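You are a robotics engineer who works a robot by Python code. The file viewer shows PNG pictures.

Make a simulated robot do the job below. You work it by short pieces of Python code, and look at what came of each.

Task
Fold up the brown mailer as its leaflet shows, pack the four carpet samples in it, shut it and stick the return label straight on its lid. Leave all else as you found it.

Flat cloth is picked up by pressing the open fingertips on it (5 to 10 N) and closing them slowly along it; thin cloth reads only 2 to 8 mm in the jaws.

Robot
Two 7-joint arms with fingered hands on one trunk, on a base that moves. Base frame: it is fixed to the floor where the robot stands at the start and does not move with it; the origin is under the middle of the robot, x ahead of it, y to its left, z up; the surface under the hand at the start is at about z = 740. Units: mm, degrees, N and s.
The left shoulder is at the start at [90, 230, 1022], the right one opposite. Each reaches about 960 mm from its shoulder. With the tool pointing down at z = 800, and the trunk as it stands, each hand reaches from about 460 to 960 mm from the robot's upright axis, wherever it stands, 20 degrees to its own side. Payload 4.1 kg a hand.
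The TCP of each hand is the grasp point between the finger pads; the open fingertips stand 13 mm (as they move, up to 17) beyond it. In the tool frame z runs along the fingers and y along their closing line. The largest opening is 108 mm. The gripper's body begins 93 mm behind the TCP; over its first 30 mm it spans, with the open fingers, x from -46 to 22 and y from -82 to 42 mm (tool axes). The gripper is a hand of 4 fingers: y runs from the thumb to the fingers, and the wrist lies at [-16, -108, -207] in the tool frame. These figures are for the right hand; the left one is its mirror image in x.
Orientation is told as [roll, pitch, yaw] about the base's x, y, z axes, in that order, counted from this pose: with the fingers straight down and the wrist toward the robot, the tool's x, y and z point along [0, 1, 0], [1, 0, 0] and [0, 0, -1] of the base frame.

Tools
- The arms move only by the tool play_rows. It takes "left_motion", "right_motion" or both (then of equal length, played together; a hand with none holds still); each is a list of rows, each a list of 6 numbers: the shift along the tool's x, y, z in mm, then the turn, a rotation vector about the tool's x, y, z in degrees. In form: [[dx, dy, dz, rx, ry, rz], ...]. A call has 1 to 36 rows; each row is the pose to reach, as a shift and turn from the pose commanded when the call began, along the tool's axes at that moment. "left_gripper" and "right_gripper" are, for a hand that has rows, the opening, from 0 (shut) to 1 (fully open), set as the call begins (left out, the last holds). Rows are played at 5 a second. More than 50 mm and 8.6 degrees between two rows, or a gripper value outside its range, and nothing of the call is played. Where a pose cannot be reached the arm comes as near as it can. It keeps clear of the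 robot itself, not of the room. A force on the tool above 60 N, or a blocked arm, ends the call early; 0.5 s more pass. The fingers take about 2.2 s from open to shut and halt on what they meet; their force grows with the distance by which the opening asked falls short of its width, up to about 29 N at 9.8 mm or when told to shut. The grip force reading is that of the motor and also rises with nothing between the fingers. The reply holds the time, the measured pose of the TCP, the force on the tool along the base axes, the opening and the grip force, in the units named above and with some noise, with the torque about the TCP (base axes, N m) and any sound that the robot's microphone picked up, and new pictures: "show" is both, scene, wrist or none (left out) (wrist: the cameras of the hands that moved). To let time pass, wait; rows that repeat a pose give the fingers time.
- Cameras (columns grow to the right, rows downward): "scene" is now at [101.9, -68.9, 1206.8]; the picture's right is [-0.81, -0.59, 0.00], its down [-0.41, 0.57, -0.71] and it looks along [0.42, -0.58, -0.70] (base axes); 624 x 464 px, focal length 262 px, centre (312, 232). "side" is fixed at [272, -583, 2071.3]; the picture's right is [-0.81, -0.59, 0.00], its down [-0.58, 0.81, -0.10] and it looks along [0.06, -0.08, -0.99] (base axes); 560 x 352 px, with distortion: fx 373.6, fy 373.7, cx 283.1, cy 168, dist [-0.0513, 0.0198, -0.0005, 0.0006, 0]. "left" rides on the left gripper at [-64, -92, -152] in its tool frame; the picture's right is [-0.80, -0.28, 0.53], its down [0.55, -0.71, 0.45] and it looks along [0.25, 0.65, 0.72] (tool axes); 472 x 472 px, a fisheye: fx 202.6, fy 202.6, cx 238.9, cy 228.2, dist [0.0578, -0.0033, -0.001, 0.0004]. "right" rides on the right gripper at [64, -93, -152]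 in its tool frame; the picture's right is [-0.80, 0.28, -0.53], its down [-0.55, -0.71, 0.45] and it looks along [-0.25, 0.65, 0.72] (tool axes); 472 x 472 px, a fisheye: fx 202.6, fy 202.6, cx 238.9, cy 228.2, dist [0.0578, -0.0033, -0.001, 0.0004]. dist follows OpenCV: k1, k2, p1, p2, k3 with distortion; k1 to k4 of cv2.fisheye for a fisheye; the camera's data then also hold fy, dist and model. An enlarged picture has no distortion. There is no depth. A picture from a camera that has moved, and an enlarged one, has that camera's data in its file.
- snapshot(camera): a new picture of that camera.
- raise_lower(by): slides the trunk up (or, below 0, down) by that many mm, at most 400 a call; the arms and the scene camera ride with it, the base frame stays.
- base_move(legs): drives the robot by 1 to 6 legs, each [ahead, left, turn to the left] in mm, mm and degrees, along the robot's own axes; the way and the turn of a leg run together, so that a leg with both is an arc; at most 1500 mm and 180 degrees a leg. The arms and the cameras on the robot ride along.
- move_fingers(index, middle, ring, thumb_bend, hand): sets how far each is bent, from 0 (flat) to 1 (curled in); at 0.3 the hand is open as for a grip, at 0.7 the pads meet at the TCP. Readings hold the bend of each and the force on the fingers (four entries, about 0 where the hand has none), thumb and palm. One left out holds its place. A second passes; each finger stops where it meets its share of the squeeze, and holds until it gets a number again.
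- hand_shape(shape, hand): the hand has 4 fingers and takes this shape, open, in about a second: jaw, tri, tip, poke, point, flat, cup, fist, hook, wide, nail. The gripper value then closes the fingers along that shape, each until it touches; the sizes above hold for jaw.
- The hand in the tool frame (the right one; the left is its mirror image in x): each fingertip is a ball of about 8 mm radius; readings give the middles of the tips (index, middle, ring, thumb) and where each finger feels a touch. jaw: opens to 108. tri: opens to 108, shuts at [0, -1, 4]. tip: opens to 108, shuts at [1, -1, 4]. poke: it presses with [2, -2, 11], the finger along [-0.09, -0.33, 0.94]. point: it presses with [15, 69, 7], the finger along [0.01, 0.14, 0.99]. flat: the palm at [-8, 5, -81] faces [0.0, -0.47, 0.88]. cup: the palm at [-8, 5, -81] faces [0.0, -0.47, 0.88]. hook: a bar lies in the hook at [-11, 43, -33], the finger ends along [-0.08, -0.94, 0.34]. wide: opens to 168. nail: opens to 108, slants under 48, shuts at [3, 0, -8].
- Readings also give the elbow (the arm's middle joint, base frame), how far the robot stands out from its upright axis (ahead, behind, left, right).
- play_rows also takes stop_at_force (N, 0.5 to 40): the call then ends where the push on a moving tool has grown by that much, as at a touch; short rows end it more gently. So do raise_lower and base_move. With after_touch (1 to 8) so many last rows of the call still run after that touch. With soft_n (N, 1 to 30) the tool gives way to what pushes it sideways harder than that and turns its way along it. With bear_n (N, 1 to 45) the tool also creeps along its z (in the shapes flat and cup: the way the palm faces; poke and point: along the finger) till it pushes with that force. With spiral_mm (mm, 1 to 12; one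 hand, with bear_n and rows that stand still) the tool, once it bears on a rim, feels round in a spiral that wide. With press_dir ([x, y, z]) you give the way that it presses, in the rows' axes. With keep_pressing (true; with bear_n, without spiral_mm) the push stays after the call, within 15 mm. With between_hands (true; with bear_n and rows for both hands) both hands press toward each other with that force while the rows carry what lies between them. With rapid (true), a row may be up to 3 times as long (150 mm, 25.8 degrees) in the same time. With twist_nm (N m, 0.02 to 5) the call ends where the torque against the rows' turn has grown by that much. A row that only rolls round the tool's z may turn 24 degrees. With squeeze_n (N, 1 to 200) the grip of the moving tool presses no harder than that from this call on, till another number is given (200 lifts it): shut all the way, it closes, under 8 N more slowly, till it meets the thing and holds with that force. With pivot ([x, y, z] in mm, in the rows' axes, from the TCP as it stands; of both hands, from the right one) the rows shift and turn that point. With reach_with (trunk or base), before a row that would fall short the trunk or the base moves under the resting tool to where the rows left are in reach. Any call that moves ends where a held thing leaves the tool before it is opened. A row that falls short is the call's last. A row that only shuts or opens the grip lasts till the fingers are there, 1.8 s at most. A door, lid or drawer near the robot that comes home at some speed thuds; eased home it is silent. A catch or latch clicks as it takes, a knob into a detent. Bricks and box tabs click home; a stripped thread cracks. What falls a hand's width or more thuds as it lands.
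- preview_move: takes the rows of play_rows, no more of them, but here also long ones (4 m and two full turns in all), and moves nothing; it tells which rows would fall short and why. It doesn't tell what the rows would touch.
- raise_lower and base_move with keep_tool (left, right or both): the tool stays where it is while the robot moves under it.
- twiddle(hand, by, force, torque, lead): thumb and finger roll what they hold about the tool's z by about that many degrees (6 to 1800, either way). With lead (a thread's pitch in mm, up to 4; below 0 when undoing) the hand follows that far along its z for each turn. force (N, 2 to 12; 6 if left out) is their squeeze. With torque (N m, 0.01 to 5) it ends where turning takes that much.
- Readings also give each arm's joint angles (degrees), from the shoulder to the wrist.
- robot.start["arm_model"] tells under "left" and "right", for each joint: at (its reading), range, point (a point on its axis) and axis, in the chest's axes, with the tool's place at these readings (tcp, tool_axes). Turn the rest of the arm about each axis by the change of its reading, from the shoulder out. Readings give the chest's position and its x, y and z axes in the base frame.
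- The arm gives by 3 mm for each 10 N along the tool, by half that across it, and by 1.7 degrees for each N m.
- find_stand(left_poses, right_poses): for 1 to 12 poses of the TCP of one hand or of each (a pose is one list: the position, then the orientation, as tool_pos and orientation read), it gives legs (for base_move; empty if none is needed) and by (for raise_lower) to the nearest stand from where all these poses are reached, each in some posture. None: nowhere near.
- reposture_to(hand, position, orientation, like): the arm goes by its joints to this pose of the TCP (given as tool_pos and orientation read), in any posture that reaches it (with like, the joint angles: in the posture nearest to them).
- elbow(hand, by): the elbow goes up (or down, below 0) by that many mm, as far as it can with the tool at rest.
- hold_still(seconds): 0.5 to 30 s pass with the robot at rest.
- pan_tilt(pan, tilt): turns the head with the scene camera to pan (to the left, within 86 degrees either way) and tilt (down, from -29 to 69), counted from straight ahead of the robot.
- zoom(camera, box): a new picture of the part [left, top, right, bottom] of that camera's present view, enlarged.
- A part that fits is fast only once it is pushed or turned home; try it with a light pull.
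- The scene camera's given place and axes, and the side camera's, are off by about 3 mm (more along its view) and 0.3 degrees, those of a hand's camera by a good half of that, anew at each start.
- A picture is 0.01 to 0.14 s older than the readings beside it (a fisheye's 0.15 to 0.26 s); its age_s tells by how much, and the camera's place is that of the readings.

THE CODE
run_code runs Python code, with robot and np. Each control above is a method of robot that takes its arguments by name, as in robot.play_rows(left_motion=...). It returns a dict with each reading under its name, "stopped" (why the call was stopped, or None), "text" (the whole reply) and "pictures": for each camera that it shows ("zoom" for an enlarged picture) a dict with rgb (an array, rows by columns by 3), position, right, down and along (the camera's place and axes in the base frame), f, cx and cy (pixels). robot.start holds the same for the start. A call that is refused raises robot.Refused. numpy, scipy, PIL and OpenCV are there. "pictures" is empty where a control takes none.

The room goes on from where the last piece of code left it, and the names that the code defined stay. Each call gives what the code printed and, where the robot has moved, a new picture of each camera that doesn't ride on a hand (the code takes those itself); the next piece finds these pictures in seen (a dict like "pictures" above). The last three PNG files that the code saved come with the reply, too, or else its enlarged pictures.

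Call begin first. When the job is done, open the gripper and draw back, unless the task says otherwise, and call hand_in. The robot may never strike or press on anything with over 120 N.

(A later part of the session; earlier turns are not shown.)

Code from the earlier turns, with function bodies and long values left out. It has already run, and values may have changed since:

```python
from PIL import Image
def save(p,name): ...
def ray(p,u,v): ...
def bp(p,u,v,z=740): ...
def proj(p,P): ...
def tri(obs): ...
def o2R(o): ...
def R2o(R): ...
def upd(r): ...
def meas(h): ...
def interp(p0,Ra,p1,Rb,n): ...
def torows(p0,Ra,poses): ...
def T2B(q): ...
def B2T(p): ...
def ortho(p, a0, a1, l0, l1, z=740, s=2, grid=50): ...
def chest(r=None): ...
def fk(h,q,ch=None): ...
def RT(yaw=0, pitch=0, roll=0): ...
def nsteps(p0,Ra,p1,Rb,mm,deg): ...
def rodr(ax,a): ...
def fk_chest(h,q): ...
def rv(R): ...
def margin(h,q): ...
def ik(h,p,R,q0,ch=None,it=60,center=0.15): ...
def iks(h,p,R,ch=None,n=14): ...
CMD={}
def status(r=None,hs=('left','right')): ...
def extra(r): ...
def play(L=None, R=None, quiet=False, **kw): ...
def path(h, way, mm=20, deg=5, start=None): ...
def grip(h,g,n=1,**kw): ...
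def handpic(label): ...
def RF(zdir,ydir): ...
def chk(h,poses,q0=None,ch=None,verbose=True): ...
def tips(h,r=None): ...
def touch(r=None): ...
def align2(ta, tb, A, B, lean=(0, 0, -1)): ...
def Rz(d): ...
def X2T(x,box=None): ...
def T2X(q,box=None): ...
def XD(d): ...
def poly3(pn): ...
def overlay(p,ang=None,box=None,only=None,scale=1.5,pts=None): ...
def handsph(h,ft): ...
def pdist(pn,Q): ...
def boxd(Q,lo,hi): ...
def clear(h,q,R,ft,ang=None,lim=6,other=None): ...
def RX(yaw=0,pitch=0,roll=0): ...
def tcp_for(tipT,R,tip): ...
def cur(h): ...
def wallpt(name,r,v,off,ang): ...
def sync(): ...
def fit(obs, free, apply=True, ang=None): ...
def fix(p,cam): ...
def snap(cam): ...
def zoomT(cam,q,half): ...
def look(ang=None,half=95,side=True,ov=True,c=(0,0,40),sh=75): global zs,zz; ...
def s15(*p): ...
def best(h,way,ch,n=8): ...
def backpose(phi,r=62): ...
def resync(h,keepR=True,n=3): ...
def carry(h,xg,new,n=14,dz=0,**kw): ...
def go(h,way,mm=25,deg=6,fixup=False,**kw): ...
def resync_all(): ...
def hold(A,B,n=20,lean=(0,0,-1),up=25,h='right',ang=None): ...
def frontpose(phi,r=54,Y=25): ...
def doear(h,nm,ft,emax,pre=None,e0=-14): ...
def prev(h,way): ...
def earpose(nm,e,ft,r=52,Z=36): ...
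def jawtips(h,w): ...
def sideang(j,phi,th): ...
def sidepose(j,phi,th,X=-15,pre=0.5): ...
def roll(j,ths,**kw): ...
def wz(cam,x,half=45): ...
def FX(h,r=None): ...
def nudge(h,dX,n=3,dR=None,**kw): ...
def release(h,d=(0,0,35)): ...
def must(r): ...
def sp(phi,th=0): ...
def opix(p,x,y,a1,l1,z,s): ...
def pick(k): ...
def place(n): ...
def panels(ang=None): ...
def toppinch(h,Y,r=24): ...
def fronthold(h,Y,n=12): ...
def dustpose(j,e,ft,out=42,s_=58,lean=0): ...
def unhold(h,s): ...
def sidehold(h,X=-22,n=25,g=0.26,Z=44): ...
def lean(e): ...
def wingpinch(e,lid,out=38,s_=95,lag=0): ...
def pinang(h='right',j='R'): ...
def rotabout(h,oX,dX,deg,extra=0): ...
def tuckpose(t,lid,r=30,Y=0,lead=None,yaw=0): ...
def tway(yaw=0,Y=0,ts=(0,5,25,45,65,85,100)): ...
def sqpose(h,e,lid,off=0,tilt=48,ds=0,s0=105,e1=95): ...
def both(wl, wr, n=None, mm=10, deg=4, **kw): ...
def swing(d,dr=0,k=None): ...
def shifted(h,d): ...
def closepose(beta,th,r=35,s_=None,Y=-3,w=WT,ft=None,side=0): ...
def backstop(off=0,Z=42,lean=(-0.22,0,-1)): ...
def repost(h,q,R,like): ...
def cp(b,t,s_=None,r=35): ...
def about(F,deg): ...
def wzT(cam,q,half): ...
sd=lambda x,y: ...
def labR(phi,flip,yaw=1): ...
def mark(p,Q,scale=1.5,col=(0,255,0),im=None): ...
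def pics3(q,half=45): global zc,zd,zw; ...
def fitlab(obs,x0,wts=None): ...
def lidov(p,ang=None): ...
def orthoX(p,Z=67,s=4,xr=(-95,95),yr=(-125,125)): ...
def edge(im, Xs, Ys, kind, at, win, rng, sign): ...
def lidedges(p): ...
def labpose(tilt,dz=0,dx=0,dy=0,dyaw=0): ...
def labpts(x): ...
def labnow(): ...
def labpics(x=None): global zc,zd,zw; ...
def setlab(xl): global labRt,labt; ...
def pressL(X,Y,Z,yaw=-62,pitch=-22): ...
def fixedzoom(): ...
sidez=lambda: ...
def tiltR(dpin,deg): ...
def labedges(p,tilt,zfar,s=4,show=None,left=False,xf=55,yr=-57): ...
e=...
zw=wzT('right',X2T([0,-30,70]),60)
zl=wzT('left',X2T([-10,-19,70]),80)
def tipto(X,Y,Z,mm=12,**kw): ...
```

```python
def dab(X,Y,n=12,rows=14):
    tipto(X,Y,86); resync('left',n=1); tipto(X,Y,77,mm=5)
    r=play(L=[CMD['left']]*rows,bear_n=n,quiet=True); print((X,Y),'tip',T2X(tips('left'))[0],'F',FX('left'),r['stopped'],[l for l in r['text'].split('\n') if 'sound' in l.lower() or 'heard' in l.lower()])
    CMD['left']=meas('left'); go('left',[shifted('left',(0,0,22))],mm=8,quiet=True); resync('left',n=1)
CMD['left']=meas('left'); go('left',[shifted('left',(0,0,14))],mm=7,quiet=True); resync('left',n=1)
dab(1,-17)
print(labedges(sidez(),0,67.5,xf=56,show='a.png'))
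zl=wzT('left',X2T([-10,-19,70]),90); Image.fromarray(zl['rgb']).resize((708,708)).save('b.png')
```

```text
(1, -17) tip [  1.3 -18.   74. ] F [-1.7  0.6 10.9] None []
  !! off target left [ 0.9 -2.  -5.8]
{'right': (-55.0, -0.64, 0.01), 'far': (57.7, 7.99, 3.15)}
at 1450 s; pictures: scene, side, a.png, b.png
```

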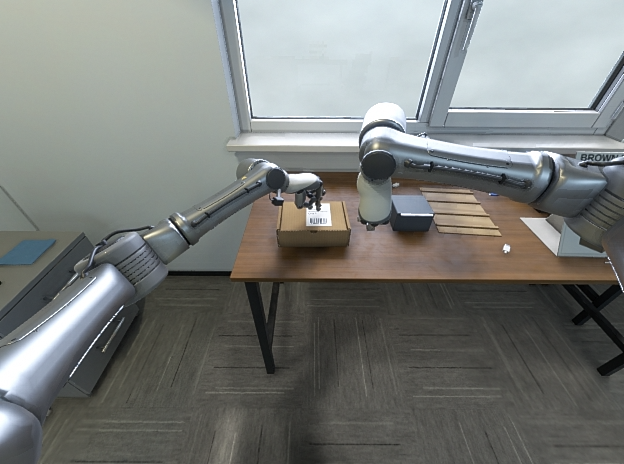

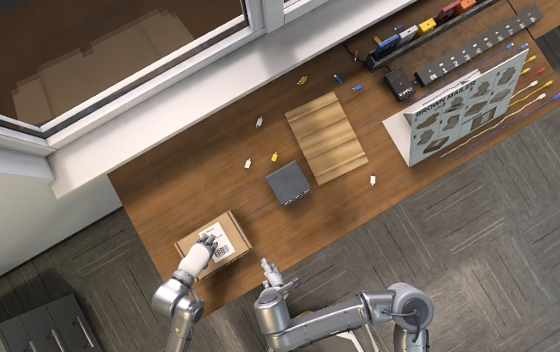

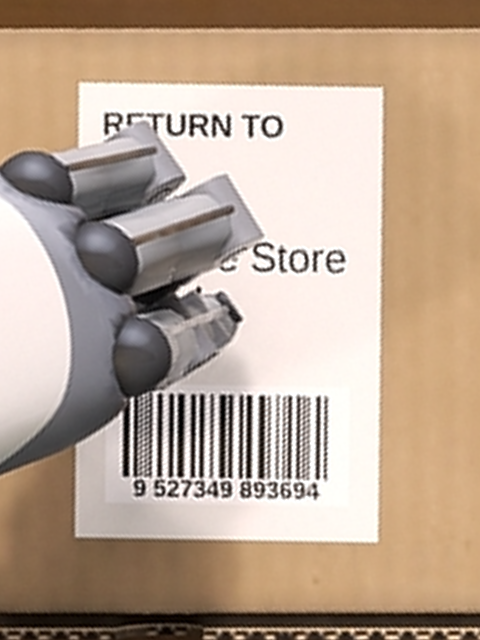

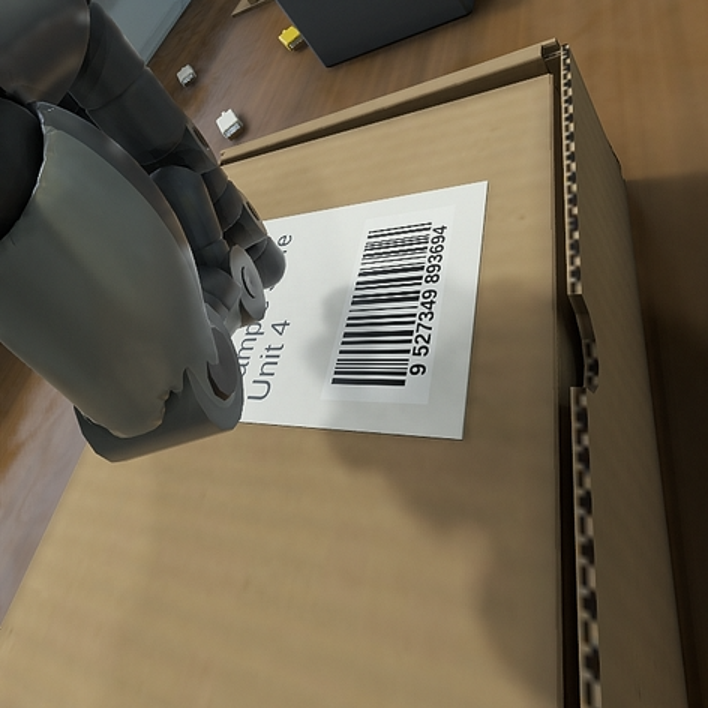

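```python
for X,Y in ((45,10),(45,-17),(45,-43),(1,-43),(-43,-44),(-43,-17),(-43,9),(1,9)):
    dab(X,Y,n=11,rows=12)
print(labedges(sidez(),0,67.5,xf=56,show='a.png'))
zl=wzT('left',X2T([-10,-19,70]),90); Image.fromarray(zl['rgb']).resize((708,708)).save('b.png')
```

```text
(45, 10) tip [49.5 10.4 76. ] F [-2.2  1.5  9.4] None []
(45, -17) tip [ 44.5 -16.2  74.3] F [-0.8  0.8  9.6] None []
  !! off target left [ 0.2 -0.  -7. ]
(45, -43) tip [ 47.2 -45.3  75.2] F [-2.1  1.6  9.6] None []
  !! off target left [-0.3 -0.5 -5.7]
(1, -43) tip [  1.2 -40.2  74.4] F [-1.7  0.9  9.6] None []
  !! off target left [-0.9 -2.1 -6.7]
(-43, -44) tip [-41.3 -43.9  73.7] F [-1.3  0.9  9.8] None []
  !! off target left [ 1.5  1.6 -7.1]
(-43, -17) tip [-44.  -17.6  72.9] F [-2.   0.5  9.7] None []
  !! off target left [ 2.3  1.4 -5.5]
(-43, 9) tip [-41.    8.   73.4] F [-2.4  0.5  9.4] None []
  !! off target left [ 1.3 -0.2 -5. ]
(1, 9) tip [ 2.6  7.8 73.9] F [-1.3  0.8  9.7] None []
  !! off target left [ 2.2 -2.4 -4.6]
{'right': (-55.1, -0.64, 0.01), 'far': (58.8, -0.96, 0.01)}
at 1509 s; pictures: scene, side, a.png, b.png
```

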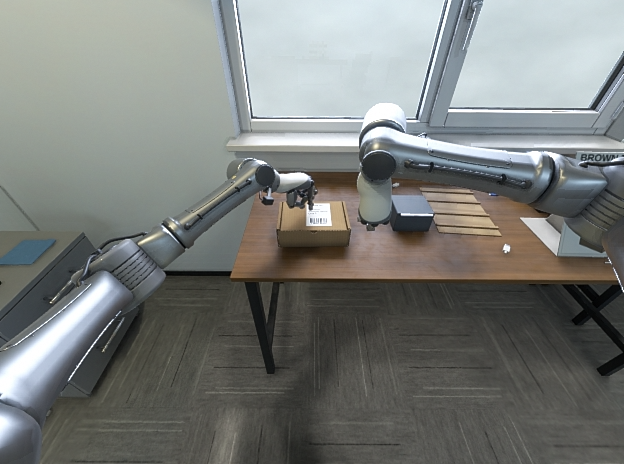

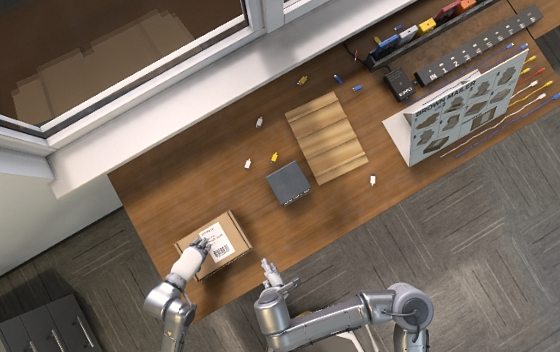

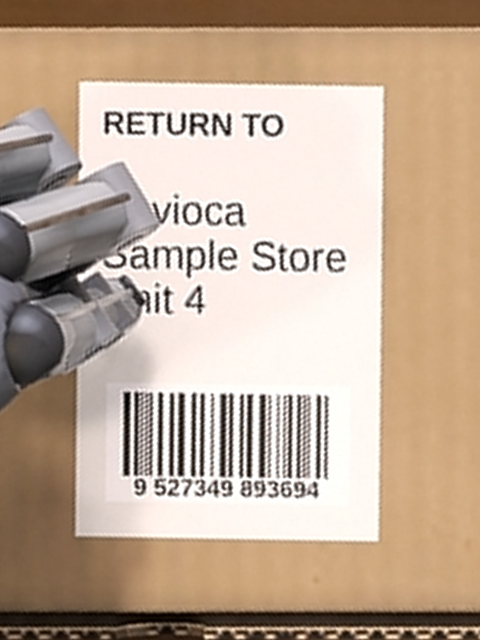

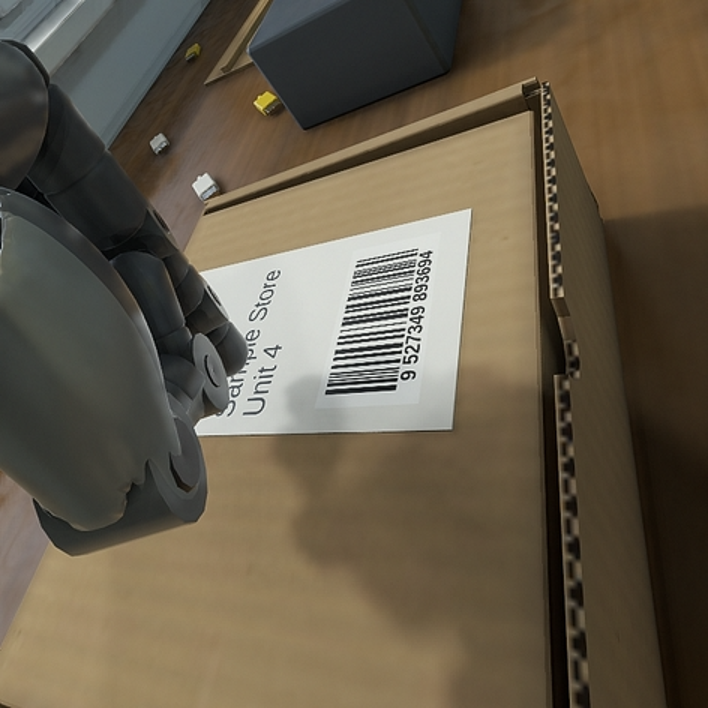

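```python
def rel():
    p=zoomT('side',X2T([0,0,68]),62); im,Xs,Ys=orthoX(p); b=np.repeat(im[...,2:3],3,2)
    lr=edge(im,Xs,Ys,'Y',-98,8,(-60,60),1); lb=edge(im,Xs,Ys,'X',73,7,(-85,-10),-1)
    r_=edge(b,Xs,Ys,'Y',-56,9,(-44,44),1); f=edge(b,Xs,Ys,'X',58,7,(-48,-10),-1)
    print('lid right',lr,'back',lb,'label right',r_,'far',f,'| gap right',round(r_[0]-lr[0],1),'gap back',round(lb[0]-f[0],1))
rel()
tipto(-22,-10,86); resync('left',n=1); tipto(-22,-10,76,mm=4)
r=play(L=[CMD['left']]*8,bear_n=1.5); print(T2X(tips('left'))[0])
r=go('left',[shifted('left',(0,-5,0))],mm=0.7,bear_n=1.5); print(T2X(tips('left'))[0],FX('left'))
CMD['left']=meas('left'); go('left',[shifted('left',(0,0,20))],mm=6,quiet=True); resync('left',n=1)
go('left',[shifted('left',(0,50,25))],quiet=True); rel()
```

```text
lid right (np.float64(-97.7), np.float64(0.3), np.float64(0.03)) back (np.float64(73.4), np.float64(0.04), np.float64(0.02)) label right (np.float64(-55.1), np.float64(-0.64), np.float64(0.01)) far (np.float64(59.1), np.float64(-0.97), np.float64(0.01)) | gap right 42.6 gap back 14.3
L [ 473.2 -152.   817.7] F [0.6 0.1 1. ] w 0.0 ff [0.8, 0.1, 0.1, 0.0, 0.0, 0.0] q [58, 27, -43, 77, 73, -46, -17]
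[-19.8  -9.9  74.3]
L [ 472.9 -159.1  817.6] F [-0.3  0.5  1.2] w 0.0 ff [1.2, 0.0, 0.0, 0.1, 0.0, 0.1] q [58, 26, -43, 77, 73, -46, -17]
[-20.1 -17.5  73. ] [-0.3  0.5  1.2]
lid right (np.float64(-97.7), np.float64(0.3), np.float64(0.03)) back (np.float64(73.4), np.float64(0.04), np.float64(0.02)) label right (np.float64(-55.1), np.float64(-0.64), np.float64(0.01)) far (np.float64(59.1), np.float64(-0.96), np.float64(0.01)) | gap right 42.6 gap back 14.3
at 1519 s; pictures: scene, side, 1820_zoom.png, 1830_zoom.png
```

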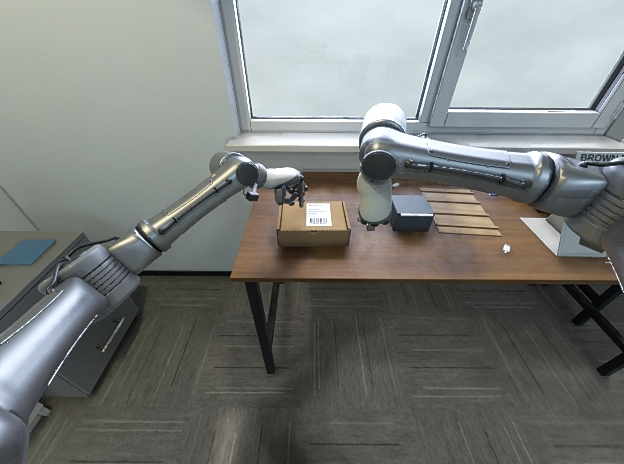

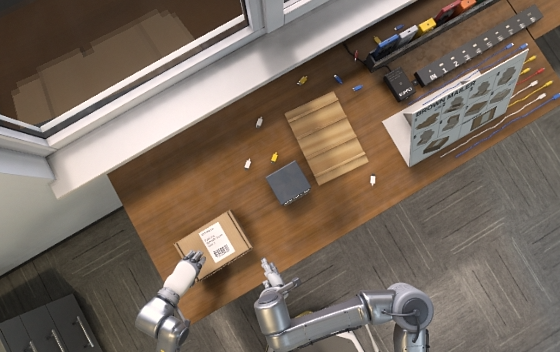

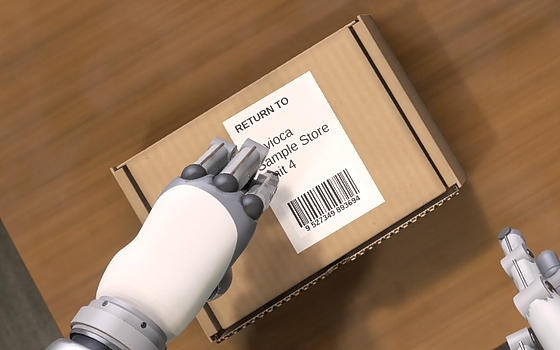

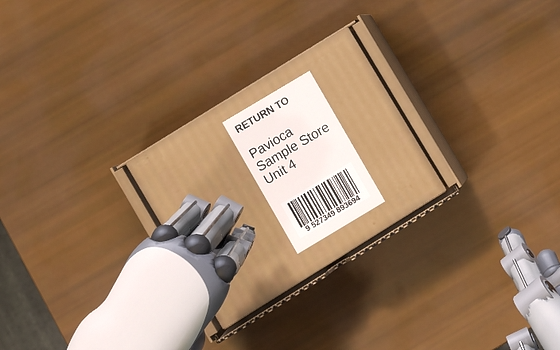

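```python
tipto(50,12,88); resync('left',n=1); tipto(50,12,77.5,mm=4)
r=play(L=[CMD['left']]*8,bear_n=6,quiet=True); print(T2X(tips('left'))[0],FX('left'))
for i,Y in enumerate((12,2,-8,-17,-27,-37,-46)):
    t=T2X(tips('left'))[0]; X1=-47 if i%2==0 else 50
    dz=(X1-t[0])*0.027
    r=go('left',[shifted('left',(0,Y-t[1],0)),shifted('left',(X1-t[0],Y-t[1],dz))],mm=6,bear_n=6,quiet=True); print(Y,T2X(tips('left'))[0],FX('left'),r['stopped'])
    if r['stopped']: break
CMD['left']=meas('left'); go('left',[shifted('left',(0,0,25))],mm=6,quiet=True); resync('left',n=1)
go('left',[shifted('left',(0,110,40))],quiet=True); rel()
```

```text
[49.3 11.8 75.5] [-0.3  0.2  4.7]
12 [-44.3  14.7  72. ] [1.9 0.9 8.1] None
2 [44.6  2.1 77.2] [-2.7  1.7  6. ] None
-8 [-48.5  -5.1  73.6] [2.2 0.1 7. ] None
-17 [ 52.5 -19.   77.5] [-0.4 -1.6  5.3] None
-27 [-41.  -34.   72.1] [ 1.6 -1.8  8.4] None
-37 [ 47.8 -37.3  76.2] [-1.4  0.5  4.7] None
-46 [-53.3 -36.4  73.1] [1.9 1.2 6. ] None
lid right (np.float64(-97.7), np.float64(0.3), np.float64(0.03)) back (np.float64(73.3), np.float64(0.02), np.float64(0.01)) label right (np.float64(-55.1), np.float64(-0.64), np.float64(0.01)) far (np.float64(58.9), np.float64(-1.0), np.float64(0.01)) | gap right 42.6 gap back 14.4
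at 1557 s; pictures: scene, side, 1847_zoom.png
```

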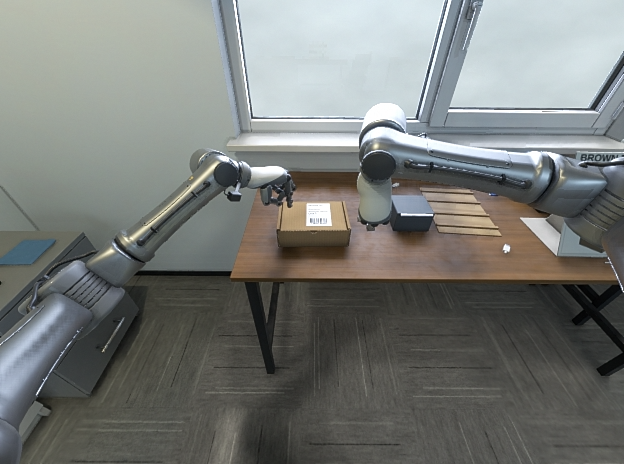

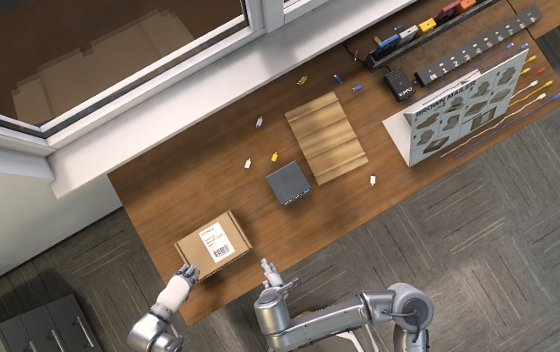

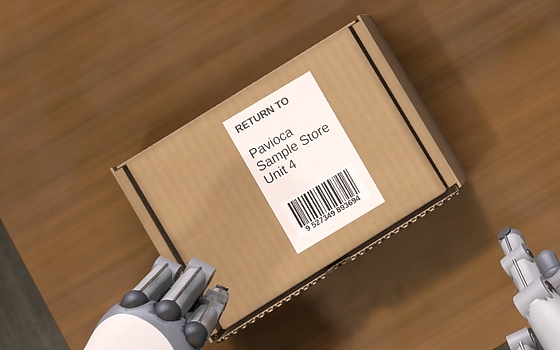

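```python
must(go('left',[(np.array([400,60,950.]),None),(np.array([300,130,980.]),None)],quiet=True))
must(go('right',[(np.array([330,-330,960.]),None),(np.array([250,-400,1000.]),None)],quiet=True))
upd(robot.hand_shape(shape='jaw',hand='left')); upd(robot.hand_shape(shape='jaw',hand='right'))
r=play(L=[CMD['left']]*3,R=[CMD['right']]*3,left_gripper=1.0,right_gripper=1.0)
upd(robot.hold_still(seconds=10))
s0=robot.start['pictures']['side']['rgb']; s1=robot.snapshot(camera='side')['pictures']['side']['rgb']
Image.fromarray(np.vstack([s0,s1])).resize((1008,1267),Image.BICUBIC).save('a.png')
Image.fromarray(zoomT('scene',X2T([0,0,45]),48)['rgb']).resize((936,696)).save('b.png')
p=zoomT('side',X2T([0,0,68]),62); Image.fromarray(orthoX(p)[0]).save('c.png'); rel()
```

```text
L [299.6 128.8 977.1] F [0.3 0.4 0. ] w 105.5 ff [0.0, 0.1, 0.0, 0.0, 0.0, 0.0] q [36, 63, -8, 114, 99, -66, -17]
R [ 249.4 -396.8  999.4] F [ 0.1 -0.2  0.6] w 105.8 ff [0.1, 0.0, 0.1, 0.0, 0.1, 0.1] q [81, 73, -56, 131, 99, -96, -103]
lid right (np.float64(-97.7), np.float64(0.3), np.float64(0.03)) back (np.float64(73.3), np.float64(0.03), np.float64(0.02)) label right (np.float64(-55.1), np.float64(-0.64), np.float64(0.01)) far (np.float64(58.9), np.float64(-1.0), np.float64(0.01)) | gap right 42.6 gap back 14.4
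at 1576 s; pictures: scene, side, a.png, b.png, c.png
```

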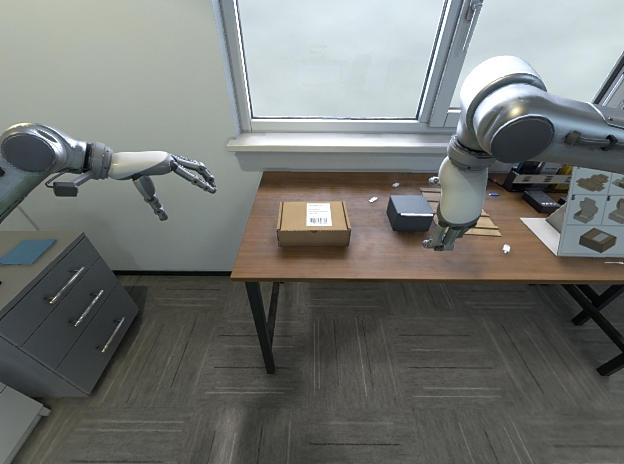

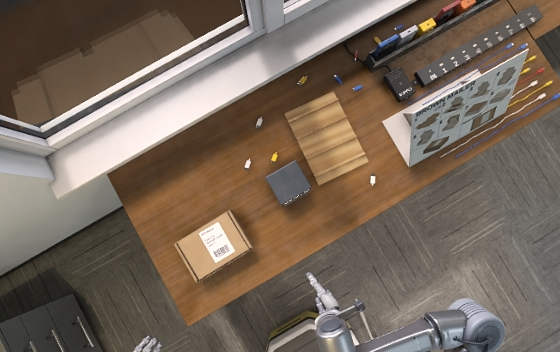

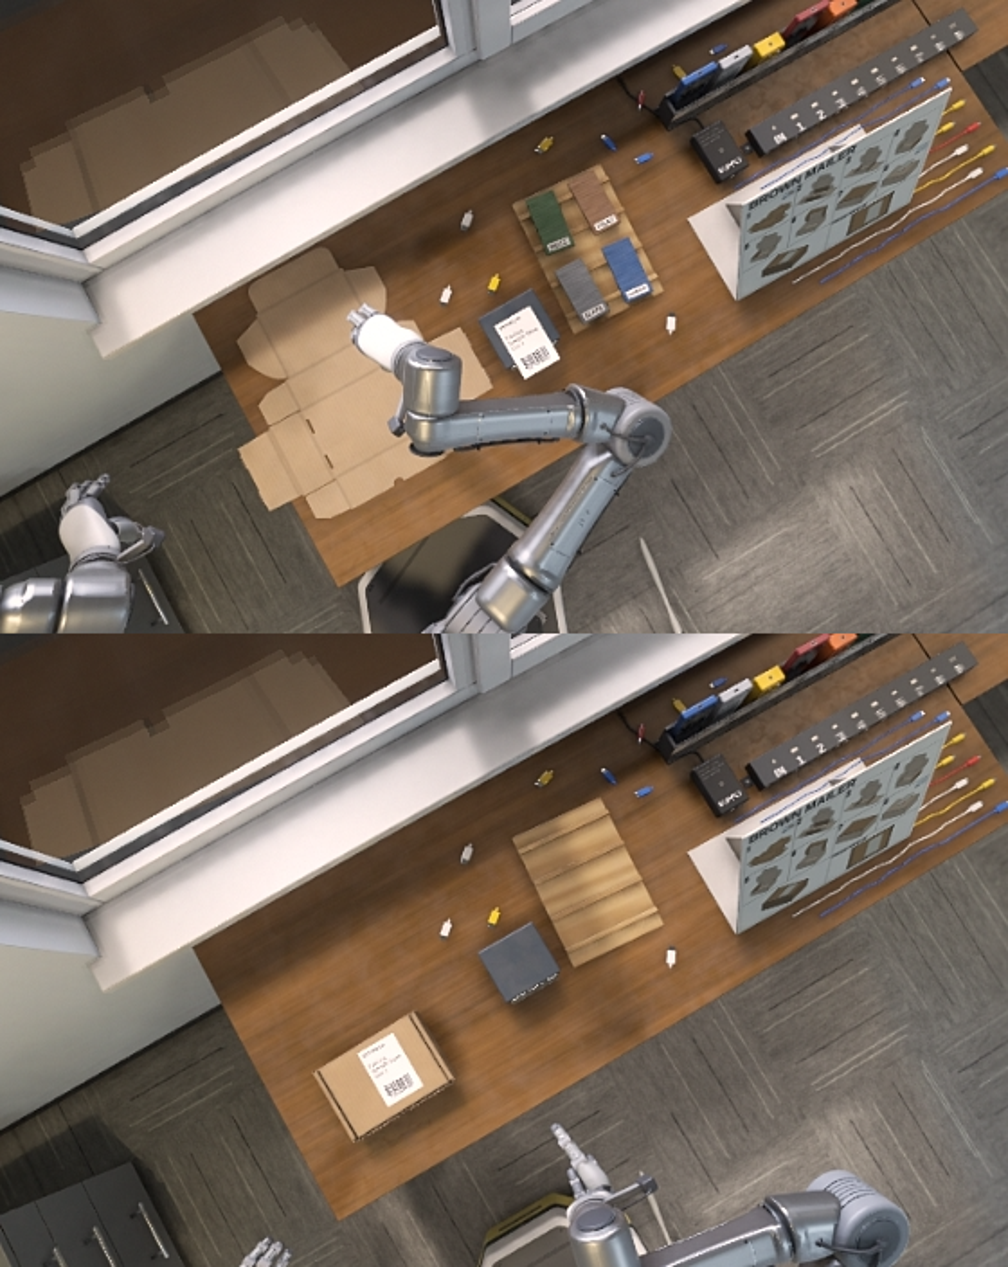

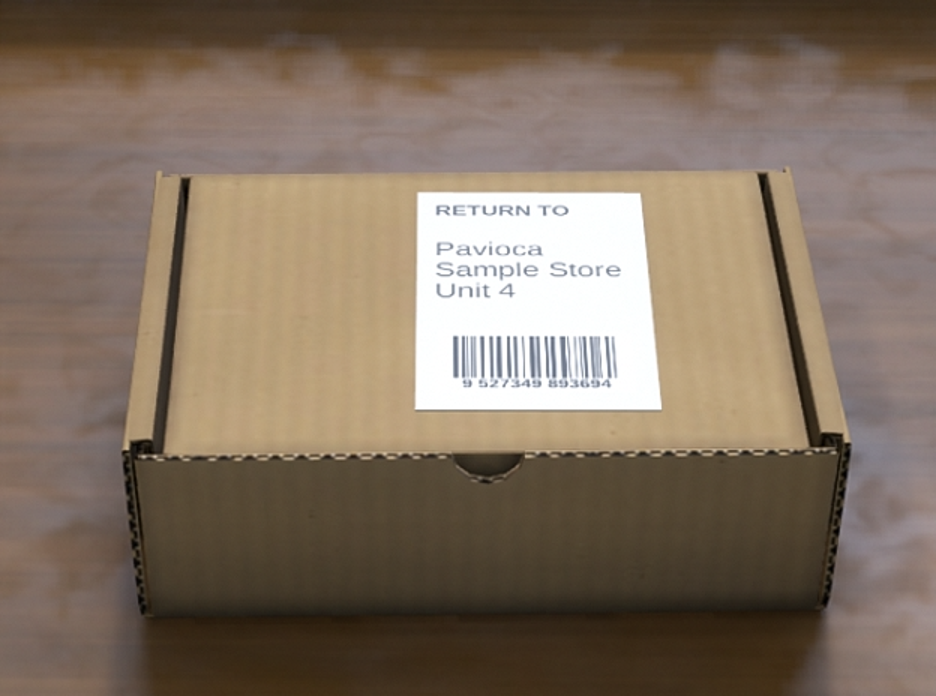

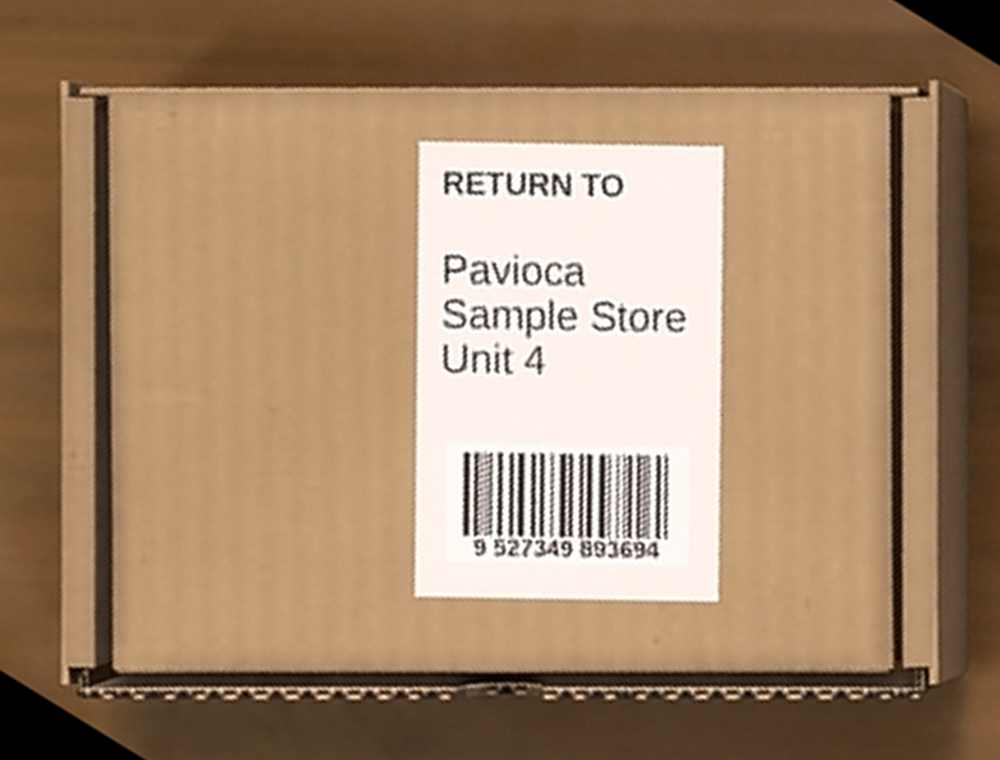

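Request:
hand_in()

```text
Handed in.
```

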